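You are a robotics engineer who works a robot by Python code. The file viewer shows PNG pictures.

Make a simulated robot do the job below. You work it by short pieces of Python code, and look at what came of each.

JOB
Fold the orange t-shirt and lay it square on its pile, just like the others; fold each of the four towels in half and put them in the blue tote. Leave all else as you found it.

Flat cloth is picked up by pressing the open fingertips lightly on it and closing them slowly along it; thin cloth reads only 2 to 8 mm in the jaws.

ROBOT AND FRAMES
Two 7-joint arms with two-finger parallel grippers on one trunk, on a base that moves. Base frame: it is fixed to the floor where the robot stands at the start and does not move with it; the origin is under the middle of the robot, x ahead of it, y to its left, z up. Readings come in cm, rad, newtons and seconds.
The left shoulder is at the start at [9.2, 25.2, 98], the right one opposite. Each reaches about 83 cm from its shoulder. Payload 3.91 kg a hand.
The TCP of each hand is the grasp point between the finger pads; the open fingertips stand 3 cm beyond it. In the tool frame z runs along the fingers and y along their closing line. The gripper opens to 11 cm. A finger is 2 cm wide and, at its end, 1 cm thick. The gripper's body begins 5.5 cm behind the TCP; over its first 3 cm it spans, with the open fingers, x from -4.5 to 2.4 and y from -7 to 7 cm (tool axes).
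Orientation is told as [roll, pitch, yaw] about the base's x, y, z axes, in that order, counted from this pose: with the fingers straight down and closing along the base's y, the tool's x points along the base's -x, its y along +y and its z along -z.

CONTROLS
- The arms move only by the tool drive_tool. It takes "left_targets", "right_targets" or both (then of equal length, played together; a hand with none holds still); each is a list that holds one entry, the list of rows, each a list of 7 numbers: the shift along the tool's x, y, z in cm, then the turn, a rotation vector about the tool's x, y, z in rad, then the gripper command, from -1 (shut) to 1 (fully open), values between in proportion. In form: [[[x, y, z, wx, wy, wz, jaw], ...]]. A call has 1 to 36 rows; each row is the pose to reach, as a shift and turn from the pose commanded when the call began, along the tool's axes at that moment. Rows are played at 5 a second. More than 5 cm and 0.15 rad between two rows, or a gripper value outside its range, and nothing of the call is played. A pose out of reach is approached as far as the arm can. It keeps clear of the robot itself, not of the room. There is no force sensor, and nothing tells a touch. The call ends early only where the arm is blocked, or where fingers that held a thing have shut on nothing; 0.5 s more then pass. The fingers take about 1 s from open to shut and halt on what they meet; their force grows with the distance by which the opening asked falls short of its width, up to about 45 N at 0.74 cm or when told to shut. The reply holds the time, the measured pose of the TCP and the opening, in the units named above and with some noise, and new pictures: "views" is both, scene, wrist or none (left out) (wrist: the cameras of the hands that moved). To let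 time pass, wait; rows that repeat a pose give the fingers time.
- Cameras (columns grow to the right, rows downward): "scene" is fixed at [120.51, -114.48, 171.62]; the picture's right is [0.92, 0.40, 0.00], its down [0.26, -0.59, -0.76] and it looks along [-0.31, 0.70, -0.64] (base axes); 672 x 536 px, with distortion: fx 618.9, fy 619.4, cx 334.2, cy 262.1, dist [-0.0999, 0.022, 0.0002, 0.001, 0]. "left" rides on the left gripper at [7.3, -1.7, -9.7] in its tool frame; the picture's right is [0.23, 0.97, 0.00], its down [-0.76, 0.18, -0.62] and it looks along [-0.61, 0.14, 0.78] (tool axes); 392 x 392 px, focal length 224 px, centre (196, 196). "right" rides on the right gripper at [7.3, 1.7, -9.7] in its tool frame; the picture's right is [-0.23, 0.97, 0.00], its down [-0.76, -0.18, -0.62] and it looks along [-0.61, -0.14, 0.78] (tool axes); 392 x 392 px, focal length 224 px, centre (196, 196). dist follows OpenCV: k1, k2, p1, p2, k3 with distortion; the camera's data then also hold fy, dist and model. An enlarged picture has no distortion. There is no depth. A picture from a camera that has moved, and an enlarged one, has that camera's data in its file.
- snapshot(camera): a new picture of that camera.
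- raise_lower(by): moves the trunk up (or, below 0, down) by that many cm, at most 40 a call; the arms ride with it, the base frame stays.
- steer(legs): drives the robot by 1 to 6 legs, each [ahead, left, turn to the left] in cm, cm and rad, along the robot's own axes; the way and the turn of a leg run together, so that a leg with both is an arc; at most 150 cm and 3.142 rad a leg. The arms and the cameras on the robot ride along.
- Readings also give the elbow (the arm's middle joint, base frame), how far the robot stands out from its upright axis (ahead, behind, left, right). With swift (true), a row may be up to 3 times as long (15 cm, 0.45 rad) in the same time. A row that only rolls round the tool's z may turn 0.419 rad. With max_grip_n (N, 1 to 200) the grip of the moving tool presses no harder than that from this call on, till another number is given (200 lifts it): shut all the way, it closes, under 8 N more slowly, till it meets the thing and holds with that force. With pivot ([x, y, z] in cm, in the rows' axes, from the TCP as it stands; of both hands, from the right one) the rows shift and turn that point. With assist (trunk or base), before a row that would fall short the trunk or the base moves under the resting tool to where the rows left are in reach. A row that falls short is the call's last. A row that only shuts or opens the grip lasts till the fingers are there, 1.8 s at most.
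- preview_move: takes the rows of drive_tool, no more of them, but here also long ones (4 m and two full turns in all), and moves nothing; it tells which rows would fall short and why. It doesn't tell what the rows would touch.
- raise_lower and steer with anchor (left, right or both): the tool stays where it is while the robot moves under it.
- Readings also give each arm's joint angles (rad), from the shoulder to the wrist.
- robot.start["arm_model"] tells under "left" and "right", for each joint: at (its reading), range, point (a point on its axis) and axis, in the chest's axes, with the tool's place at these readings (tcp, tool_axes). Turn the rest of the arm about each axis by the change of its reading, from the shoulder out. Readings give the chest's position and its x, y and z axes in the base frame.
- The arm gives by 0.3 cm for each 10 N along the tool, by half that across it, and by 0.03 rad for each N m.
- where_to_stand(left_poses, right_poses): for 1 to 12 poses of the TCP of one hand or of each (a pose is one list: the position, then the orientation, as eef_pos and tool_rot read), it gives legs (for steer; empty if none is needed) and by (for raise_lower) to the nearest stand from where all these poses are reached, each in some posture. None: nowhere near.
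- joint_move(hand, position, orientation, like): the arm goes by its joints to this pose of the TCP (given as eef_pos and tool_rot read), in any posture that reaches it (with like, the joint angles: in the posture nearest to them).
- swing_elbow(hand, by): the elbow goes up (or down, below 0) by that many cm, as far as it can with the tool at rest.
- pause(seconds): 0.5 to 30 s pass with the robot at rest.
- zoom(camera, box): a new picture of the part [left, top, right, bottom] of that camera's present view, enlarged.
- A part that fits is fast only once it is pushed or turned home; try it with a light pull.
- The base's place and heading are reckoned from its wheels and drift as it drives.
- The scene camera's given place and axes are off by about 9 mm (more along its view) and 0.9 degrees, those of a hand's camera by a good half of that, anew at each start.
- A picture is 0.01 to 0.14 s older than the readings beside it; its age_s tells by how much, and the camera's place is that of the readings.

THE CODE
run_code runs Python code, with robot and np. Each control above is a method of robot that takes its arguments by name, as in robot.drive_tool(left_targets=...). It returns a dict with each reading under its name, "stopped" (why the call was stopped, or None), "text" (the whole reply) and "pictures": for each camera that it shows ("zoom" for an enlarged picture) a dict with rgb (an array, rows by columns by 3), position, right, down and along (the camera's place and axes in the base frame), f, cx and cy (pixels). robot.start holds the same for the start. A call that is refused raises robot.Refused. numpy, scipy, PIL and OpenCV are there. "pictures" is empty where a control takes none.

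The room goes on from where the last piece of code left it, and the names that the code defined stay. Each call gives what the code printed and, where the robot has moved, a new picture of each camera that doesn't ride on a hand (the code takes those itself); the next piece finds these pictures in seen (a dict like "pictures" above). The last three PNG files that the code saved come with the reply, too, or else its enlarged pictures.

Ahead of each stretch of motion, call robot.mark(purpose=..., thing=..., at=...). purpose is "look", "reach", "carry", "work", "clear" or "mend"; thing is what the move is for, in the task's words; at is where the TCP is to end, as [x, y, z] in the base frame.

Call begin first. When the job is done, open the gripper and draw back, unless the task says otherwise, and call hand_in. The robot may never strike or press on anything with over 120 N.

Request:
begin()

```text
The code runs in /workdir/runs/start0.
clock: 0.0
left_eef_pos: [37.76, 27.37, 103.32]
left_tool_rot: [0.005, -0.003, 0.004]
left_finger_gap: 11.02
left_joint angles: [2.84, 1.035, -1.475, 2.084, 2.189, -1.943, 1.185]
left_elbow: [24.89, 52.28, 109.7]
right_eef_pos: [41.27, -12.32, 96.62]
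right_tool_rot: [0.005, -0.005, -0.004]
right_finger_gap: 11.02
right_joint angles: [2.625, 0.623, -1.464, 2.039, -1.117, 1.712, -1.67]
right_elbow: [35.39, -42.2, 109.79]
trunk travel left (down, up): [-23.8, 27.6]
robot x, y, heading: [-0.0, 0.02, 0.004]
stands out: [46.0, 32.0, 59.0, 49.0]
chest position: [7.61, 0.01, 99.17]
chest axes: [[0.8004, 0.0, -0.5995], [0.0, 1.0, 0.0], [0.5995, 0.0, 0.8004]]
at 0 s; pictures: scene
```

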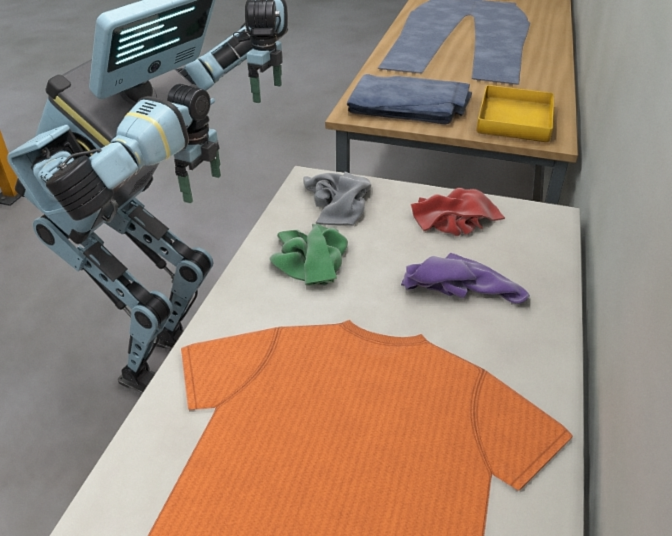

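```python
import numpy as np, cv2, os
from PIL import Image
print(robot.start.keys())
print(robot.start['text'])
print(robot.start['arm_model'])
L=robot.snapshot(camera='left'); R=robot.snapshot(camera='right'); S=robot.snapshot(camera='scene')
for n,r in (('left',L),('right',R),('scene',S)):
    p=r['pictures'][n]
    print(n,{k:v for k,v in p.items() if k!='rgb'})
    Image.fromarray(p['rgb']).resize((p['rgb'].shape[1]*2,p['rgb'].shape[0]*2),Image.LANCZOS).save(n+'.png')
```

```text
dict_keys(['stopped', 'text', 'clock', 'left_eef_pos', 'left_tool_rot', 'left_finger_gap', 'left_joint angles', 'left_elbow', 'right_eef_pos', 'right_tool_rot', 'right_finger_gap', 'right_joint angles', 'right_elbow', 'trunk travel left (down, up)', 'robot x, y, heading', 'stands out', 'chest position', 'chest axes', 'pictures', 'arm_model'])
clock: 0.0
left_eef_pos: [37.76, 27.37, 103.32]
left_tool_rot: [0.005, -0.003, 0.004]
left_finger_gap: 11.02
left_joint angles: [2.84, 1.035, -1.475, 2.084, 2.189, -1.943, 1.185]
left_elbow: [24.89, 52.28, 109.7]
right_eef_pos: [41.27, -12.32, 96.62]
right_tool_rot: [0.005, -0.005, -0.004]
right_finger_gap: 11.02
right_joint angles: [2.625, 0.623, -1.464, 2.039, -1.117, 1.712, -1.67]
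right_elbow: [35.39, -42.2, 109.79]
trunk travel left (down, up): [-23.8, 27.6]
robot x, y, heading: [-0.0, 0.02, 0.004]
stands out: [46.0, 32.0, 59.0, 49.0]
chest position: [7.61, 0.01, 99.17]
chest axes: [[0.8004, 0.0, -0.5995], [0.0, 1.0, 0.0], [0.5995, 0.0, 0.8004]]
{'left': {'at': [2.84035, 1.03533, -1.47393, 2.08305, 2.18934, -1.94203, 1.18455], 'range': [[-1.15192, 2.96706], [-0.40143, 2.56563], [-2.56563, 2.56563], [0.03491, 2.51327], [-2.86234, 2.86234], [-2.00713, 2.00713], [-3.00197, 3.00197]], 'point': [[2.0, 18.2, 0.0], [2.0, 25.2, 0.0], [3.51, 33.79, 4.86], [7.52, 52.3, 18.75], [8.81, 45.31, 26.17], [10.2, 27.25, 36.59], [13.52, 27.28, 32.2]], 'axis': [[0.0, -1.0, 0.0], [-0.955, 0.0, 0.2967], [-0.1514, -0.86, -0.4872], [0.9752, -0.0493, -0.2159], [-0.0667, 0.8642, -0.4987], [-0.7375, -0.3793, -0.5587], [-0.602, -0.0056, 0.7985]], 'slides': [False, False, False, False, False, False, False], 'tcp': [21.64, 27.36, 21.42], 'tool_axes': [[-0.7985, -0.0028, -0.602], [-0.0056, 1.0, 0.0028], [0.602, 0.0056, -0.7985]]}, 'right': {'at': [2.62515, 0.62273, -1.46451, 2.03907, -1.11631, 1.71217, -1.67045], 'range': [[-1.15192, 2.96706], [-0.40143, 2.56563], [-2.56563, 2.56563], [0.03491, 2.51327], [-2.86234, 2.86234], [-2.00713, 2.00713], [-3.00197, 3.00197]], 'point': [[2.0, -18.2, 0.0], [2.0, -25.2, 0.0], [6.01, -31.02, 7.05], [15.93, -42.19, 25.18], [17.19, -32.98, 29.57], [17.03, -12.43, 33.29], [20.35, -12.4, 28.91]], 'axis': [[0.0, -1.0, 0.0], [0.8695, 0.0, -0.4939], [0.4012, -0.5833, 0.7063], [-0.8952, -0.0861, 0.4373], [-0.0077, 0.984, 0.178], [-0.7933, 0.1024, -0.6001], [0.6037, 0.0058, -0.7972]], 'slides': [False, False, False, False, False, False, False], 'tcp': [28.5, -12.32, 18.14], 'tool_axes': [[-0.7972, 0.0028, -0.6037], [-0.0013, 1.0, 0.0063], [0.6037,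 0.0058, -0.7972]]}}
left {'position': array([ 30.33,  25.59, 112.88]), 'right': array([-0.2277,  0.9737,  0.0049]), 'down': array([0.7598, 0.1746, 0.6262]), 'along': array([ 0.6089,  0.1463, -0.7796]), 'f': 223.5, 'cx': 196.0, 'cy': 196.0, 'age_s': 0.036}
right {'position': array([ 33.85, -10.63, 106.34]), 'right': array([0.2323, 0.9726, 0.0069]), 'down': array([ 0.7577, -0.1854,  0.6256]), 'along': array([ 0.6098, -0.1402, -0.7801]), 'f': 223.5, 'cx': 196.0, 'cy': 196.0, 'age_s': 0.04}
scene {'position': array([ 120.51, -114.48,  171.62]), 'right': array([0.9151, 0.4032, 0.    ]), 'down': array([ 0.2599, -0.5898, -0.7646]), 'along': array([-0.3083,  0.6997, -0.6445]), 'f': 618.9, 'cx': 334.2, 'cy': 262.1, 'fy': 619.4, 'dist': array([-0.0999,  0.022 ,  0.0002,  0.001 ,  0.    ]), 'model': 'radial', 'age_s': 0.049}
at 0 s; pictures: left.png, right.png, scene.png
```

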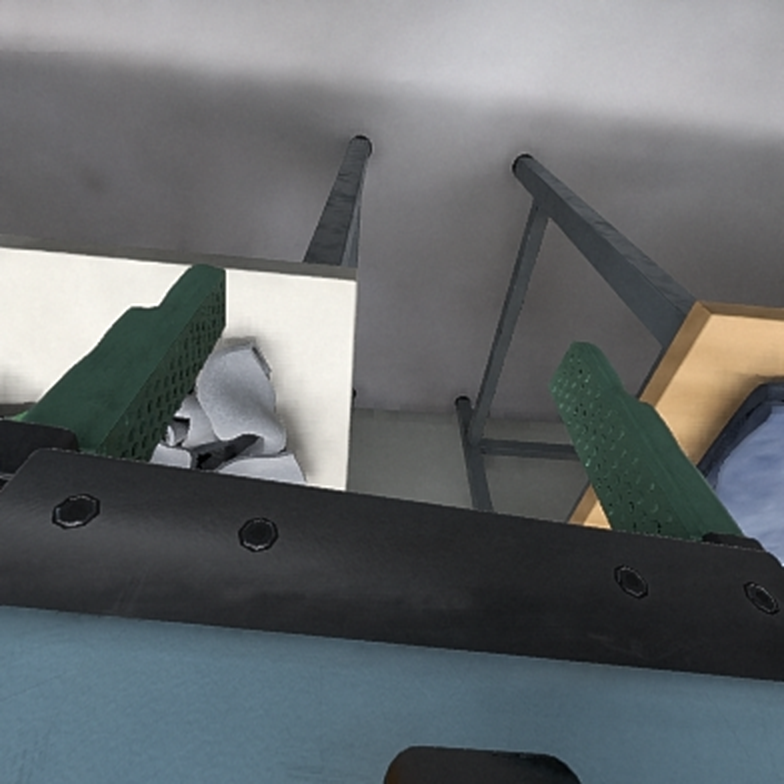

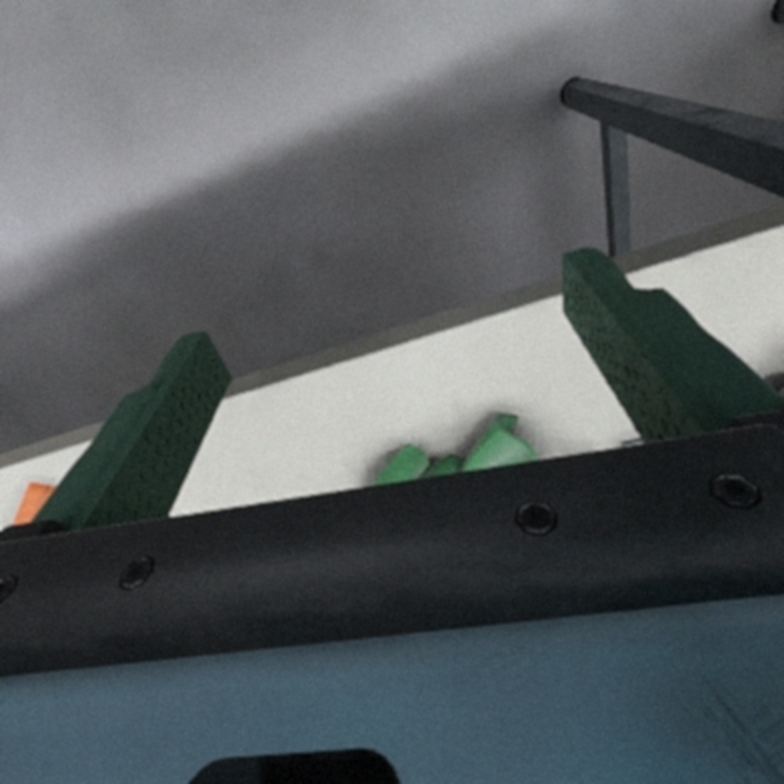

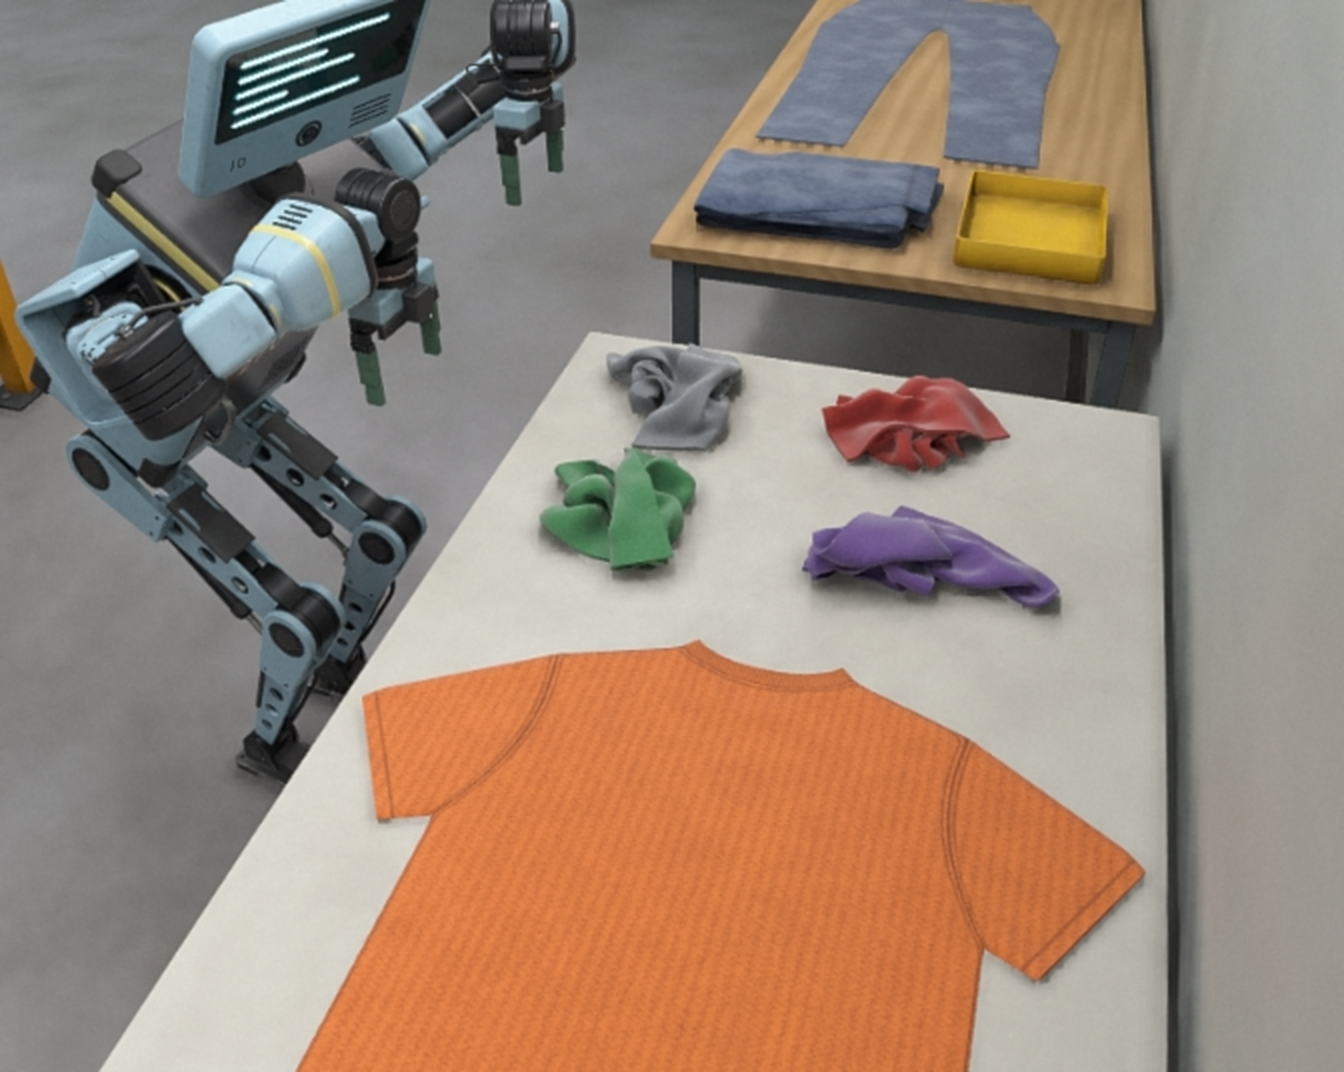

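```python
from scipy.spatial.transform import Rotation as Rot
def ray(p,u,v):
    if 'dist' in p and p.get('dist') is not None:
        K=np.array([[p['f'],0,p['cx']],[0,p.get('fy',p['f']),p['cy']],[0,0,1.]])
        x,y=cv2.undistortPoints(np.array([[[u,v]]],float),K,np.array(p['dist'],float))[0,0]
    else:
        x=(u-p['cx'])/p['f']; y=(v-p['cy'])/p.get('fy',p['f'])
    d=np.array(p['right'])*x+np.array(p['down'])*y+np.array(p['along'])
    return np.array(p['position'],float),d/np.linalg.norm(d)
def onz(p,u,v,z):
    o,d=ray(p,u,v); return o+d*(z-o[2])/d[2]
def proj(p,X):
    X=np.atleast_2d(np.array(X,float))-np.array(p['position'])
    x=X@np.array(p['right']); y=X@np.array(p['down']); z=X@np.array(p['along'])
    x=x/z;y=y/z
    if 'dist' in p and p.get('dist') is not None:
        k1,k2,p1,p2,k3=p['dist']; r2=x*x+y*y; s=1+k1*r2+k2*r2**2+k3*r2**3
        x,y=x*s+2*p1*x*y+p2*(r2+2*x*x), y*s+p1*(r2+2*y*y)+2*p2*x*y
    return np.stack([p['cx']+p['f']*x,p['cy']+p.get('fy',p['f'])*y],1)
def tri(obs):
    A=np.zeros((3,3));b=np.zeros(3)
    for p,u,v in obs:
        o,d=ray(p,u,v);M=np.eye(3)-np.outer(d,d);A+=M;b+=M@o
    X=np.linalg.solve(A,b)
    res=[np.linalg.norm(np.cross(X-ray(*ob)[0],ray(*ob)[1])) for ob in obs]
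    return X,res
pl=L['pictures']['left'];pr=R['pictures']['right'];ps=S['pictures']['scene']
np.set_printoptions(precision=2,suppress=True,linewidth=160)
print(tri([(pl,356/2,280/2),(ps,590/2,333/2)]))
print(tri([(pr,28/2,484/2),(ps,363/2,696/2)]), tri([(pr,55/2,486/2),(ps,363/2,696/2)]))
print(tri([(pl,712/2,314/2),(ps,651/2,245/2)]))
z=robot.zoom(camera='scene',box=[250,140,560,340])
print({k:v for k,v in z['pictures']['zoom'].items() if k!='rgb'}, z['pictures']['zoom']['rgb'].shape)
```

```text
(array([46.83, 25.97, 75.78]), [np.float64(0.9191816436396772), np.float64(0.9191816436396707)])
(array([ 58.34, -50.89,  78.82]), [np.float64(0.4997357389102266), np.float64(0.49973573891023587)]) (array([ 58.93, -50.07,  78.36]), [np.float64(0.5057467587833048), np.float64(0.5057467587833239)])
(array([42.49, 58.04, 75.19]), [np.float64(1.7657115867990816), np.float64(1.7657115867990765)])
{'position': array([ 120.51, -114.48,  171.62]), 'right': array([0.92, 0.4 , 0.  ]), 'down': array([ 0.26, -0.59, -0.76]), 'along': array([-0.31,  0.7 , -0.64]), 'f': 1323.7, 'cx': 181.2, 'cy': 316.9, 'age_s': 0.049} (538, 672, 3)
at 0 s; pictures: 005_zoom.png
```

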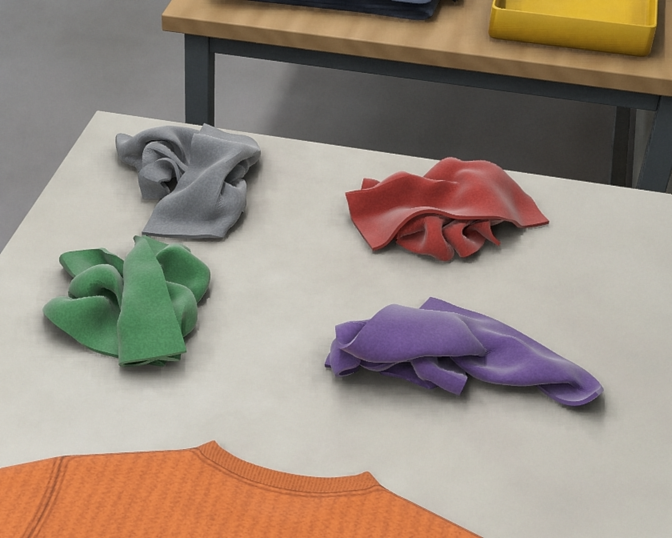

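```python
for zt in (75,77):
    print('z',zt)
    for n,(u,v) in dict(corner=(590,333),corner2=(1158,417),edge_near=(100,1070),edge_far=(1168,1070),slvN1=(363,696),slvN2=(378,821),pitN=(431,816),shN=(556,655),colN=(698,640),colF=(845,669),shF=(968,738),slvF1=(1144,872),slvF2=(1037,981),pitF=(984,947),botN=(297,1070),botF=(968,1070),grey=(680,390),green=(625,510),red=(915,420),purple=(920,555)).items():
        print(n,onz(ps,u/2,v/2,zt))
    print('left cam edge', [onz(pl,u/2,v/2,zt) for u,v in ((0,247),(180,264),(356,280),(348,485))])
    print('right cam edge', [onz(pr,u/2,v/2,zt) for u,v in ((0,468),(240,394),(560,294),(783,229),(28,484),(55,486))])
def ortho(p,x0,x1,y0,y1,z,s=8):
    # top view: image up = +x, image left = +y
    xs=np.arange(x1,x0,-1/s); ys=np.arange(y1,y0,-1/s)
    Y,X=np.meshgrid(ys,xs)
    P=np.stack([X.ravel(),Y.ravel(),np.full(X.size,z)],1)
    uv=proj(p,P).astype(np.float32)
    dz=(P-np.array(p['position']))@np.array(p['along'])
    uv[dz<1]=-10
    if 'dist' in p and p.get('dist') is not None:
        rr=np.linalg.norm(np.cross(P-np.array(p['position']),p['along']),axis=1)/np.maximum(dz,1e-3)
        uv[rr>0.9]=-10
    im=cv2.remap(p['rgb'],uv[:,0].reshape(X.shape),uv[:,1].reshape(X.shape),cv2.INTER_CUBIC)
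    return im
def grid(im,x0,x1,y0,y1,s=8,step=10):
    im=im.copy()
    ov=im.copy()
    for x in np.arange(np.ceil(x0/step)*step,x1,step):
        r=int(round((x1-x)*s)); cv2.line(ov,(0,r),(im.shape[1],r),(0,255,255),1)
    for y in np.arange(np.ceil(y0/step)*step,y1,step):
        c=int(round((y1-y)*s)); cv2.line(ov,(c,0),(c,im.shape[0]),(0,255,255),1)
    im=cv2.addWeighted(im,0.7,ov,0.3,0)
    for x in np.arange(np.ceil(x0/step)*step,x1,step):
        r=int(round((x1-x)*s)); cv2.putText(im,'%g'%x,(2,r-2),cv2.FONT_HERSHEY_SIMPLEX,0.45,(0,0,255),1,cv2.LINE_AA)
    for y in np.arange(np.ceil(y0/step)*step,y1,step):
        c=int(round((y1-y)*s)); cv2.putText(im,'%g'%y,(c+2,12),cv2.FONT_HERSHEY_SIMPLEX,0.45,(0,0,255),1,cv2.LINE_AA)
    return im
def top(p,x0,x1,y0,y1,z,name,s=8,step=10):
    im=grid(ortho(p,x0,x1,y0,y1,z,s),x0,x1,y0,y1,s,step); Image.fromarray(im).save(name); return im
_=top(ps,35,140,-100,40,76,'top.png')
```

```text
z 75
corner [45.82 26.08 75.  ]
corner2 [126.59  38.41  75.  ]
edge_near [ 59.62 -91.6   75.  ]
edge_far [139.21 -56.2   75.  ]
slvN1 [ 56.25 -48.02  75.  ]
slvN2 [ 66.64 -60.8   75.  ]
pitN [ 70.96 -58.2   75.  ]
shN [ 72.01 -34.48  75.  ]
colN [ 85.14 -26.21  75.  ]
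colF [101.18 -23.9   75.  ]
shF [115.56 -28.06  75.  ]
slvF1 [134.53 -37.45  75.  ]
slvF2 [127.54 -52.31  75.  ]
pitF [122.55 -50.84  75.  ]
botN [ 74.37 -84.5   75.  ]
botF [124.   -62.42  75.  ]
grey [64.09 17.56 75.  ]
green [68.32 -9.26 75.  ]
red [95.98 23.84 75.  ]
purple [103.74  -2.77  75.  ]
left cam edge [array([51.9 , -3.74, 75.  ]), array([50.01, 11.19, 75.  ]), array([47.99, 26.57, 75.  ]), array([76.35, 30.65, 75.  ])]
right cam edge [array([ 58.51, -57.87,  75.  ]), array([ 55.32, -29.59,  75.  ]), array([52.04, -1.52, 75.  ]), array([50.63, 13.7 , 75.  ]), array([ 61.36, -56.92,  75.  ]), array([ 62.33, -54.37,  75.  ])]
z 77
corner [47.37 23.17 77.  ]
corner2 [126.47  35.25  77.  ]
edge_near [ 60.88 -92.07  77.  ]
edge_far [138.82 -57.41  77.  ]
slvN1 [ 57.58 -49.4   77.  ]
slvN2 [ 67.76 -61.91  77.  ]
pitN [ 71.98 -59.36  77.  ]
shN [ 73.02 -36.14  77.  ]
colN [ 85.88 -28.04  77.  ]
colF [101.58 -25.78  77.  ]
shF [115.66 -29.85  77.  ]
slvF1 [134.24 -39.04  77.  ]
slvF2 [127.4 -53.6  77. ]
pitF [122.51 -52.16  77.  ]
botN [ 75.32 -85.12  77.  ]
botF [123.93 -63.49  77.  ]
grey [65.26 14.83 77.  ]
green [ 69.4  -11.44  77.  ]
red [96.49 20.98 77.  ]
purple [104.09  -5.08  77.  ]
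left cam edge [array([50.76, -2.19, 77.  ]), array([48.97, 11.95, 77.  ]), array([47.06, 26.51, 77.  ]), array([73.92, 30.38, 77.  ])]
right cam edge [array([ 56.94, -54.85,  77.  ]), array([ 53.95, -28.38,  77.  ]), array([50.88, -2.1 , 77.  ]), array([49.56, 12.15, 77.  ]), array([ 59.6 , -53.97,  77.  ]), array([ 60.51, -51.58,  77.  ])]
at 0 s; pictures: top.png
```

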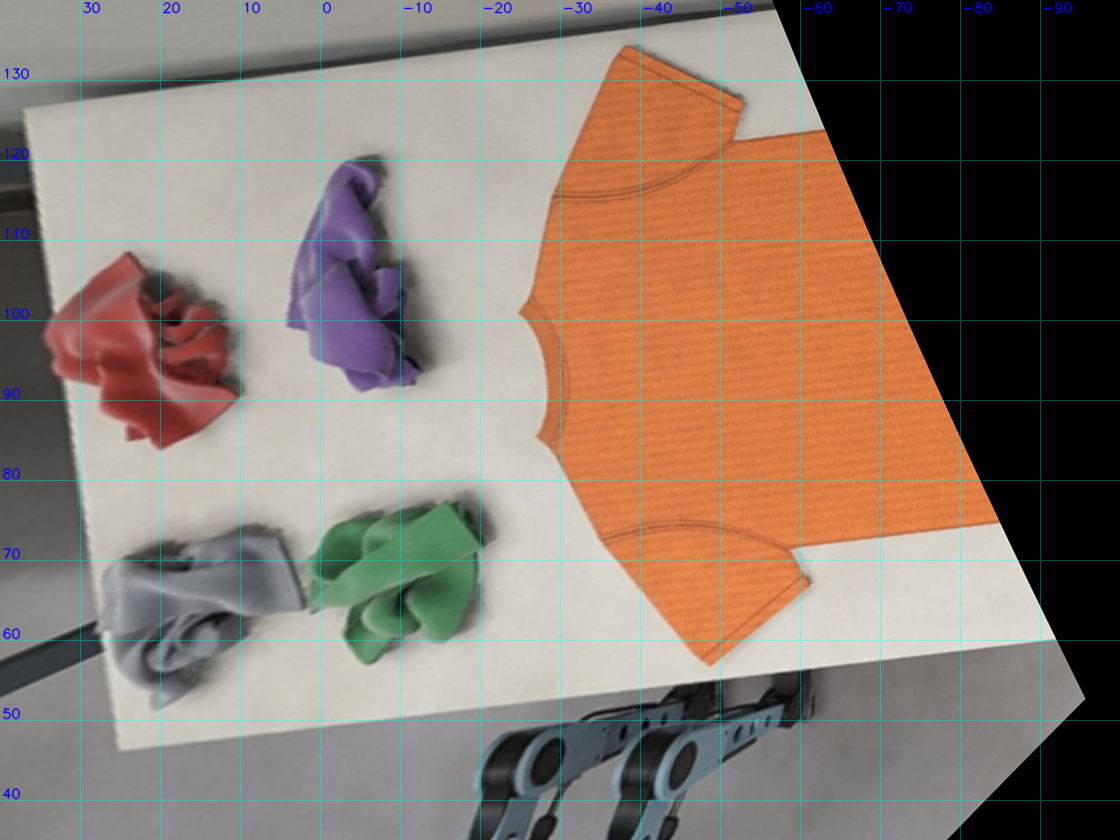

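```python
import time
R0=np.diag([-1.,1,-1])
def rpy2R(r): return Rot.from_euler('xyz',r).as_matrix()@R0
def R2rpy(Rm): return Rot.from_matrix(Rm@R0).as_euler('xyz')
AM=robot.start['arm_model']
def fk_chest(h,q,full=False):
    m=AM[h]; Rr=np.eye(3); t=np.zeros(3); pts=[];axs=[]
    for i in range(7):
        a=np.array(m['axis'][i],float);a/=np.linalg.norm(a); p=np.array(m['point'][i],float)
        pts.append(Rr@p+t);axs.append(Rr@a)
        Ri=Rot.from_rotvec(a*(q[i]-m['at'][i])).as_matrix()
        t=Rr@(p-Ri@p)+t; Rr=Rr@Ri
    T=np.array(m['tool_axes']).T
    if full: return Rr@np.array(m['tcp'])+t,Rr@T,np.array(pts),np.array(axs)
    return Rr@np.array(m['tcp'])+t,Rr@T
def chest(st): return np.array(st['chest position']),np.array(st['chest axes']).T
st=robot.start
cp,cR=chest(st)
for h in ('left','right'):
    p,Rm,pts,axs=fk_chest(h,st[h+'_joint angles'],True)
    print(h,cR@p+cp,R2rpy(cR@Rm));print((cR@pts.T).T+cp); print(np.linalg.norm(np.diff(np.vstack([pts,p]),axis=0),axis=1))
print([onz(ps,u,v,0) for u,v in ((0,535),(45,535),(0,400),(130,385),(170,340),(10,195))])
for pos in ([120,-60,78],[130,-45,78],[110,-60,78]):
    print(pos,robot.where_to_stand(right_poses=[pos+[0,0,0.12]])['text'])
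    print(pos,robot.where_to_stand(right_poses=[pos+[0,-0.7,0.12]])['text'])
```

```text
left [ 37.76  27.38 103.29] [ 0.01 -0.    0.  ]
[[  9.21  18.21  97.97]
 [  9.21  25.21  97.97]
 [ 13.34  33.8  100.96]
 [ 24.88  52.3  109.67]
 [ 30.37  45.3  114.82]
 [ 37.72  27.23 122.29]
 [ 37.74  27.27 116.79]]
[ 7.    9.98 23.49 10.28 20.9   5.5  13.5 ]
right [ 41.31 -12.31  96.62] [ 0.01 -0.01 -0.  ]
[[  9.21 -18.19  97.97]
 [  9.21 -25.19  97.97]
 [ 16.65 -31.01 101.21]
 [ 35.45 -42.19 109.77]
 [ 39.09 -32.98 112.53]
 [ 41.2  -12.43 115.62]
 [ 41.23 -12.4  110.12]]
[ 7.    9.98 23.49 10.28 20.88  5.5  13.51]
[array([ -1.15, -80.49,   0.  ]), array([ 11.02, -74.49,   0.  ]), array([-38.53, -43.8 ,   0.  ]), array([ -0.43, -18.69,   0.  ]), array([0.07, 5.14, 0.  ]), array([-134.73,   53.68,    0.  ])]
[120, -60, 78] legs: [[52.5, -37.5, 0.0], [0.0, 0.0, 0.524]]
by: 20.0
[120, -60, 78] legs: [[37.5, -37.5, 0.0], [0.0, 0.0, 0.524]]
by: 0.0
[130, -45, 78] legs: None
by: None
[130, -45, 78] legs: [[52.5, -37.5, 0.0], [0.0, 0.0, 0.524]]
by: 20.0
[110, -60, 78] legs: [[52.5, -30.0, 0.0], [0.0, 0.0, 0.262]]
by: 20.0
[110, -60, 78] legs: [[37.5, -15.0, 0.0], [0.0, 0.0, 0.262]]
by: 0.0
at 0 s; pictures: scene
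```

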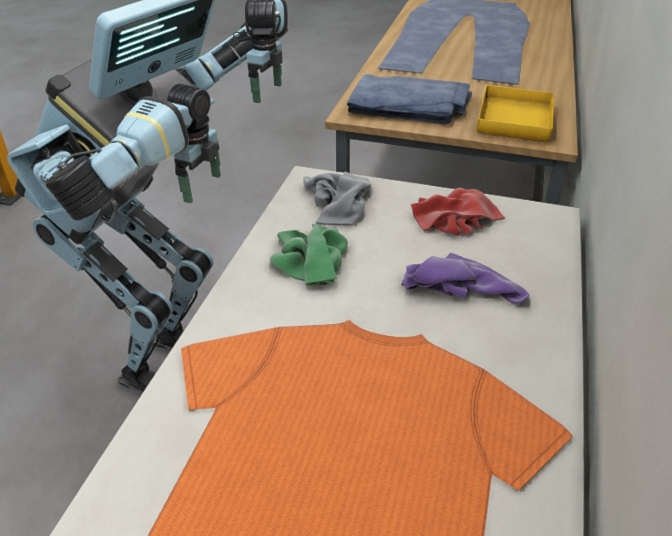

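```python
from scipy.spatial.transform import Slerp
CUR=dict(robot.start)
CMD={}
def sync(st,hands=('left','right')):
    for h in hands:
        j=CMD[h][2] if h in CMD else 1.0
        CMD[h]=(np.array(st[h+'_eef_pos'],float),rpy2R(st[h+'_tool_rot']),j)
sync(CUR)
def upd(r):
    for k,v in r.items():
        if k not in('pictures','text'): CUR[k]=v
def rows_of(h,poses):
    p0,Rc,_=CMD[h]
    return [[float(x) for x in list(Rc.T@(p-p0))+list(Rot.from_matrix(Rc.T@Rm).as_rotvec())+[np.clip(j,-1,1)]] for p,Rm,j in poses]
def ang(A,B): return np.linalg.norm(Rot.from_matrix(A.T@B).as_rotvec())
def seg(a,b,n,ease=False):
    out=[]
    rv=Rot.from_matrix(a[1].T@b[1]).as_rotvec()
    for i in range(1,n+1):
        s=i/n
        if ease: s=0.5*s+0.5*(0.5-0.5*np.cos(np.pi*s))
        out.append((a[0]+(b[0]-a[0])*s,a[1]@Rot.from_rotvec(rv*s).as_matrix(),a[2]+(b[2]-a[2])*s))
    return out
def nrows(a,b,v=4.0,w=0.12):
    return int(max(1,np.ceil(np.linalg.norm(b[0]-a[0])/v),np.ceil(ang(a[1],b[1])/w)))
def show(r=None):
    r=r or CUR
    for h in('left','right'):
        print(h,np.array(r[h+'_eef_pos']),np.array(r[h+'_tool_rot']),'gap',r[h+'_finger_gap'],'err',np.array(r[h+'_eef_pos'])-CMD[h][0],'q',np.array(r[h+'_joint angles']),'elb',np.array(r[h+'_elbow']))
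    print('t',r['clock'],'base',r['robot x, y, heading'],'chest',r['chest position'],'stopped',r.get('stopped'))
def play(left=None,right=None,views=None,**kw):
    n=len(left or right); i=0
    while i<n:
        k=min(36,n-i); a={}
        if left: a['left_targets']=[rows_of('left',left[i:i+k])]
        if right: a['right_targets']=[rows_of('right',right[i:i+k])]
        if views and i+k>=n: a['views']=views
        r=robot.drive_tool(**a,**kw); upd(r)
        if left: CMD['left']=left[i+k-1]
        if right: CMD['right']=right[i+k-1]
        if r['stopped']:
            print('STOPPED',r['text']); sync(r,[h for h,x in(('left',left),('right',right)) if x]); return r
        i+=k
    return r
def preview(left=None,right=None):
    a={}
    def thin(x):
        if len(x)<=36: return x
        idx=np.unique(np.round(np.linspace(0,len(x)-1,36)).astype(int)); return [x[i] for i in idx]
    if left: a['left_targets']=[rows_of('left',thin(left))]
    if right: a['right_targets']=[rows_of('right',thin(right))]
    r=robot.preview_move(**a); print(r['text']); return r
def P(p,rpy,j=1.0): return (np.array(p,float),rpy2R(rpy),float(j))
tg=P([42,-42,112],[0,-0.65,-1.1])
pp=seg(CMD['right'],tg,nrows(CMD['right'],tg))
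r=preview(right=pp); print(r.keys())
```

```text
right hand would fall short: row 7, 8, 9, 10, 11 (row 7: joint 1, 6 at its end (1 is at the shoulder); short by 2.2 cm and 0.07 rad; another posture of the arm reaches the last pose; with assist the robot looks for a place from which the rows are in reach)
dict_keys(['stopped', 'text', 'right hand would fall short', 'pictures'])
at 0 s; pictures: scene
```

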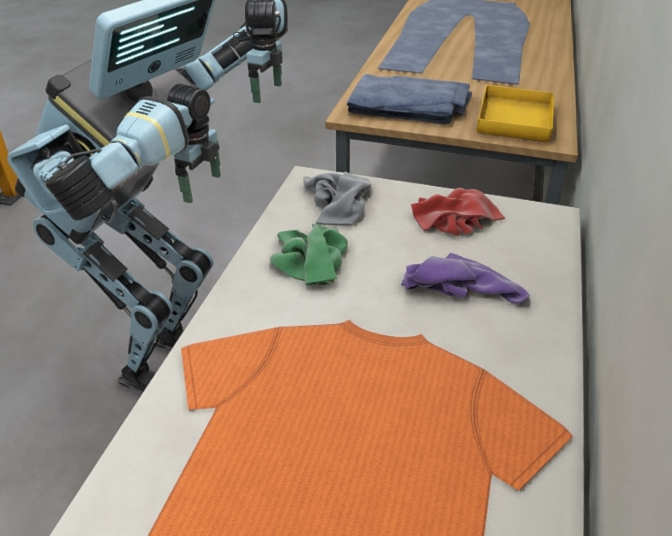

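```python
from scipy.optimize import least_squares
LIM={h:np.array(AM[h]['range']) for h in AM}
def _rot(a,t):
    K=np.array([[0,-a[2],a[1]],[a[2],0,-a[0]],[-a[1],a[0],0]]); return np.eye(3)+np.sin(t)*K+(1-np.cos(t))*K@K
_A={h:[np.array(a,float)/np.linalg.norm(a) for a in AM[h]['axis']] for h in AM}
_P={h:np.array(AM[h]['point'],float) for h in AM}
def _orth(M):
    u,s,vt=np.linalg.svd(M);return u@vt
_T={h:_orth(np.array(AM[h]['tool_axes']).T) for h in AM}
def fk(h,q):
    Rr=np.eye(3); t=np.zeros(3); pts=np.zeros((7,3));axs=np.zeros((7,3)); at=AM[h]['at']
    for i in range(7):
        a=_A[h][i];p=_P[h][i]
        pts[i]=Rr@p+t;axs[i]=Rr@a
        Ri=_rot(a,q[i]-at[i]); t=Rr@(p-Ri@p)+t; Rr=Rr@Ri
    return Rr@np.array(AM[h]['tcp'])+t,Rr@_T[h],pts,axs
def ik(h,pos,Rm,q0,ch=None,it=60,mar=0.02):
    cp,cR=ch if ch is not None else chest(CUR)
    pt=cR.T@(np.array(pos)-cp); Rt=cR.T@Rm
    q=np.array(q0,float); lo=LIM[h][:,0]+mar; hi=LIM[h][:,1]-mar; mid=(lo+hi)/2; half=(hi-lo)/2
    for k in range(it):
        p,Rc,pts,axs=fk(h,q)
        e=np.r_[(pt-p)/20,Rot.from_matrix(Rt@Rc.T).as_rotvec()]
        J=np.vstack([np.cross(axs,p-pts).T/20,axs.T])
        w=np.ones(7)
        for _ in range(3):
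            Jw=J*w; Ji=Jw.T@np.linalg.inv(Jw@Jw.T+1e-3*np.eye(6))
            dq=w*(Ji@e)
            u=(q-mid)/half; g=-0.1*np.sign(u)*np.clip(np.abs(u)-0.8,0,1)*5
            if k<it-10: dq+=w*((np.eye(7)-Ji@Jw)@g)
            bad=((q+dq>hi)&(q>=hi-1e-6))|((q+dq<lo)&(q<=lo+1e-6))
            if not bad.any(): break
            w[bad]=0
        m=np.abs(dq).max()
        if m>0.2: dq*=0.2/m
        q=np.clip(q+dq,lo,hi)
        if np.linalg.norm(e)<2e-4 and m<2e-3: break
    p,Rc,pts,axs=fk(h,q)
    return q,np.linalg.norm(pt-p),ang(Rt,Rc),cR@pts[3]+cp
def ikpath(h,poses,q0=None,ch=None,verbose=False):
    q=np.array(CUR[h+'_joint angles'] if q0 is None else q0); worst=0;out=[]
    for p in poses:
        q,e,a,el=ik(h,p[0],p[1],q,ch,it=25); worst=max(worst,e+20*a); out.append(q)
        if verbose: print(p[0],q,round(e,2),round(a,3),el)
    return q,worst,el
for pos in ([45,-45,105],[50,-55,110],[45,-60,112],[55,-45,115],[40,-65,115]):
    for rpy in ([0,-0.65,-1.1],[0,-0.7,-0.9],[0,-0.8,-1.2]):
        tg=P(pos,rpy); pp=seg(CMD['right'],tg,nrows(CMD['right'],tg))
        print(pos,rpy,ikpath('right',pp))
```

```text
[45, -45, 105] [0, -0.65, -1.1] (array([ 2.95,  1.26, -1.71,  2.06, -1.8 ,  1.99, -1.5 ]), np.float64(4.286882898754672), array([ 19.05, -56.03, 106.27]))
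[45, -45, 105] [0, -0.7, -0.9] (array([ 2.95,  1.3 , -1.67,  2.12, -1.83,  1.99, -1.66]), np.float64(1.473772286071576), array([ 18.24, -56.42, 105.72]))
[45, -45, 105] [0, -0.8, -1.2] (array([ 2.95,  1.26, -1.77,  2.11, -1.94,  1.99, -1.42]), np.float64(6.246588142365729), array([ 19.26, -55.97, 106.25]))
[50, -55, 110] [0, -0.65, -1.1] (array([ 2.95,  1.19, -1.68,  1.61, -1.98,  1.99, -1.9 ]), np.float64(1.9961050744919404), array([ 20.73, -54.94, 107.9 ]))
[50, -55, 110] [0, -0.7, -0.9] (array([ 2.75,  1.24, -1.4 ,  1.69, -2.05,  1.99, -2.09]), np.float64(0.005544324975106356), array([ 20.56, -55.75, 105.32]))
[50, -55, 110] [0, -0.8, -1.2] (array([ 2.95,  1.19, -1.73,  1.7 , -2.12,  1.99, -1.8 ]), np.float64(2.8370044967396773), array([ 20.74, -55.  , 107.72]))
[45, -60, 112] [0, -0.65, -1.1] (array([ 2.95,  1.34, -1.55,  1.64, -2.07,  1.99, -2.09]), np.float64(4.639069210734149), array([ 17.06, -56.88, 105.12]))
[45, -60, 112] [0, -0.7, -0.9] (array([ 2.95,  1.36, -1.5 ,  1.68, -2.04,  1.99, -2.25]), np.float64(2.4552522682169977), array([ 16.35, -57.14, 104.69]))
[45, -60, 112] [0, -0.8, -1.2] (array([ 2.95,  1.35, -1.59,  1.73, -2.21,  1.99, -2.01]), np.float64(5.1478594842813745), array([ 16.88, -56.99, 104.79]))
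[55, -45, 115] [0, -0.65, -1.1] (array([ 2.95,  0.88, -1.69,  1.44, -1.88,  1.99, -1.77]), np.float64(2.9723222310763475), array([ 26.82, -49.05, 113.38]))
[55, -45, 115] [0, -0.7, -0.9] (array([ 2.95,  0.93, -1.63,  1.52, -1.9 ,  1.99, -1.91]), np.float64(0.48209356629472044), array([ 25.94, -50.03, 112.8 ]))
[55, -45, 115] [0, -0.8, -1.2] (array([ 2.95,  0.88, -1.74,  1.5 , -2.01,  1.99, -1.68]), np.float64(4.079533212277955), array([ 27.04, -48.88, 113.38]))
[40, -65, 115] [0, -0.65, -1.1] (array([ 2.95,  1.43, -1.4 ,  1.59, -2.17,  1.99, -2.32]), np.float64(7.315905079801928), array([ 14.59, -57.7 , 103.5 ]))
[40, -65, 115] [0, -0.7, -0.9] (array([ 2.95,  1.45, -1.35,  1.61, -2.11,  1.99, -2.47]), np.float64(5.131215525105828), array([ 14.01, -57.85, 103.18]))
[40, -65, 115] [0, -0.8, -1.2] (array([ 2.95,  1.44, -1.44,  1.68, -2.3 ,  1.99, -2.24]), np.float64(7.350453489107753), array([ 14.3 , -57.82, 103.09]))
at 0 s; pictures: none, as the robot has not moved
```

```python
tg=P([54,-52,109],[0,-0.75,-0.88])
pp=seg(CMD['right'],tg,nrows(CMD['right'],tg,3.6),ease=True)
r=preview(right=pp)
if 'would fall short' not in r['text']:
    robot.mark(purpose='look',thing='t-shirt pile and blue tote',at=list(map(float,tg[0])))
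    r=play(right=pp,views='wrist'); show()
    p1=r['pictures']['right']
    def save(p,name,k=2,flip=True):
        im=p['rgb'][::-1,::-1] if flip else p['rgb']
        Image.fromarray(np.ascontiguousarray(im)).resize((int(im.shape[1]*k),int(im.shape[0]*k)),Image.LANCZOS).save(name)
    save(p1,'a.png')
```

```text
every row is in reach
left [ 37.77  27.37 103.31] [ 0.01 -0.    0.  ] gap 11.02 err [ 0.01  0.   -0.01] q [ 2.84  1.03 -1.48  2.08  2.19 -1.94  1.19] elb [ 24.89  52.28 109.7 ]
right [ 54.02 -52.05 108.97] [ 0.01 -0.75 -0.88] gap 11.02 err [ 0.02 -0.05 -0.03] q [ 2.81  1.16 -1.56  1.67 -2.04  1.88 -2.  ] elb [ 22.42 -54.5  106.91]
t 3.1 base [-0.0, 0.02, 0.004] chest [7.61, 0.01, 99.18] stopped None
at 3 s; pictures: scene, a.png
```

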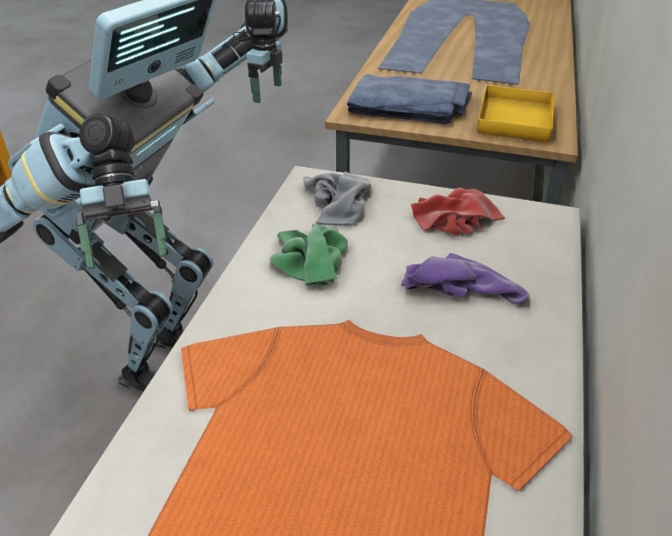

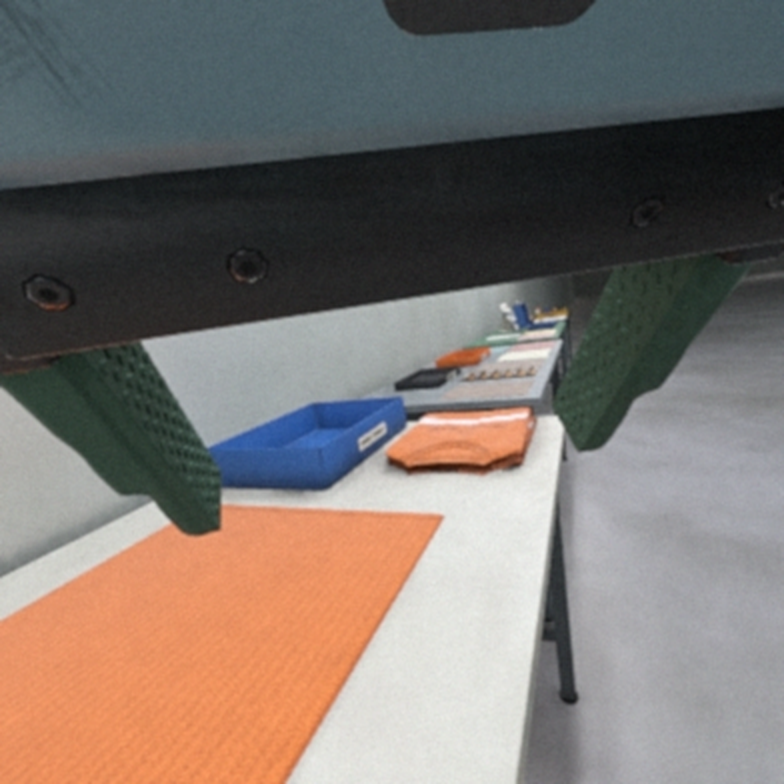

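```python
z1=robot.zoom(camera='right',box=[115,135,215,205])['pictures']['zoom']
z2=robot.zoom(camera='right',box=[170,120,300,210])['pictures']['zoom']
save(z1,'a.png',1.5);save(z2,'b.png',1.5)
print(z1['rgb'].shape,{k:v for k,v in z1.items() if k!='rgb'})
_=top(p1,50,160,-200,-50,76,'top.png',s=7)
```

```text
(392, 392, 3) {'position': array([ 47.62, -41.73, 111.16]), 'right': array([0.86, 0.49, 0.16]), 'down': array([-0.05, -0.22,  0.97]), 'along': array([ 0.51, -0.84, -0.16]), 'f': 876.1, 'cx': 317.5, 'cy': 297.9, 'age_s': 0.033}
at 3 s; pictures: a.png, b.png, top.png
```

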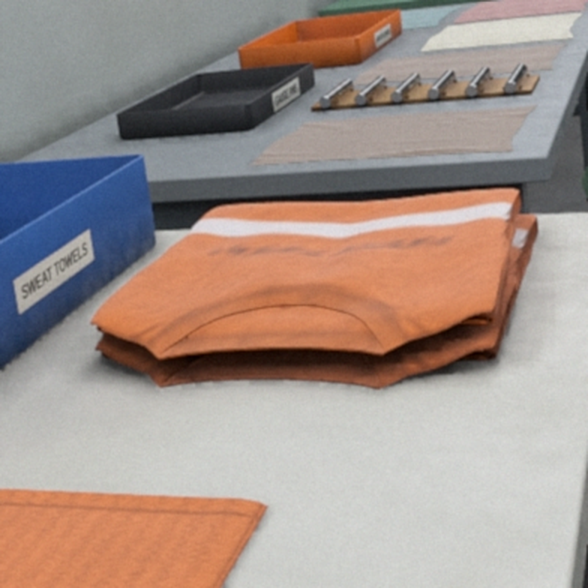

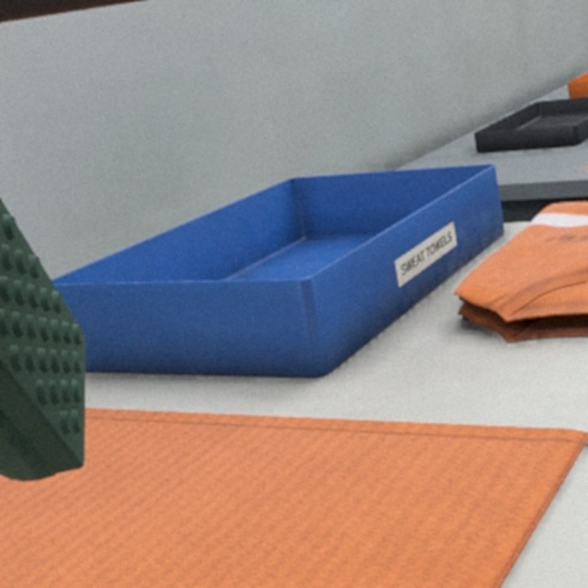

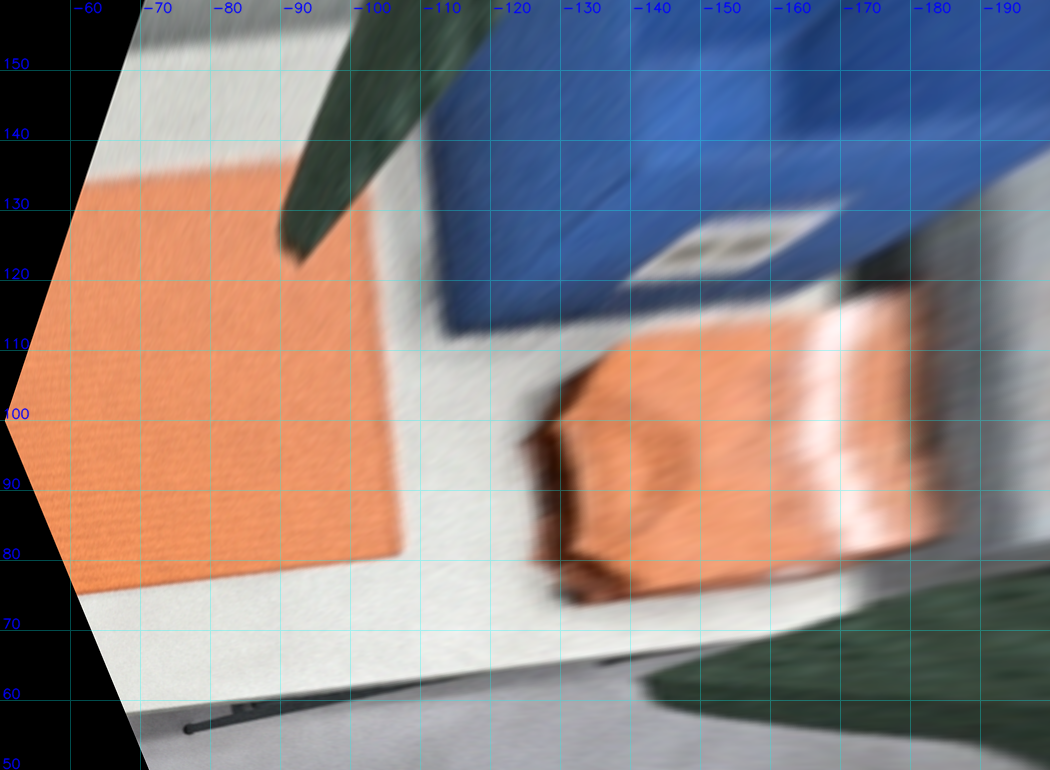

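```python
zb=robot.zoom(camera='scene',box=[0,0,280,230])['pictures']['zoom']
zc=robot.zoom(camera='scene',box=[10,170,290,400])['pictures']['zoom']
def overlay_xz(p,y,name,k=2):
    im=np.ascontiguousarray(cv2.resize(p['rgb'],None,fx=k,fy=k,interpolation=cv2.INTER_CUBIC))
    for x in range(-30,41,10):
        uv=proj(p,[[x,y,z] for z in range(0,141,10)])*k
        cv2.polylines(im,[uv.astype(np.int32)],False,(255,0,0) if x==0 else (255,255,0),1,cv2.LINE_AA)
    for z in range(0,141,10):
        uv=proj(p,[[x,y,z] for x in range(-30,41,10)])*k
        cv2.polylines(im,[uv.astype(np.int32)],False,(255,0,0) if z==80 else (255,255,0),1,cv2.LINE_AA)
        cv2.putText(im,str(z),tuple(int(a) for a in uv[-1]),cv2.FONT_HERSHEY_SIMPLEX,0.6,(255,0,0),2)
    Image.fromarray(im).save(name)
overlay_xz(zb,-10,'a.png');overlay_xz(zc,-10,'b.png')
```

```text
at 3 s; pictures: a.png, b.png
```

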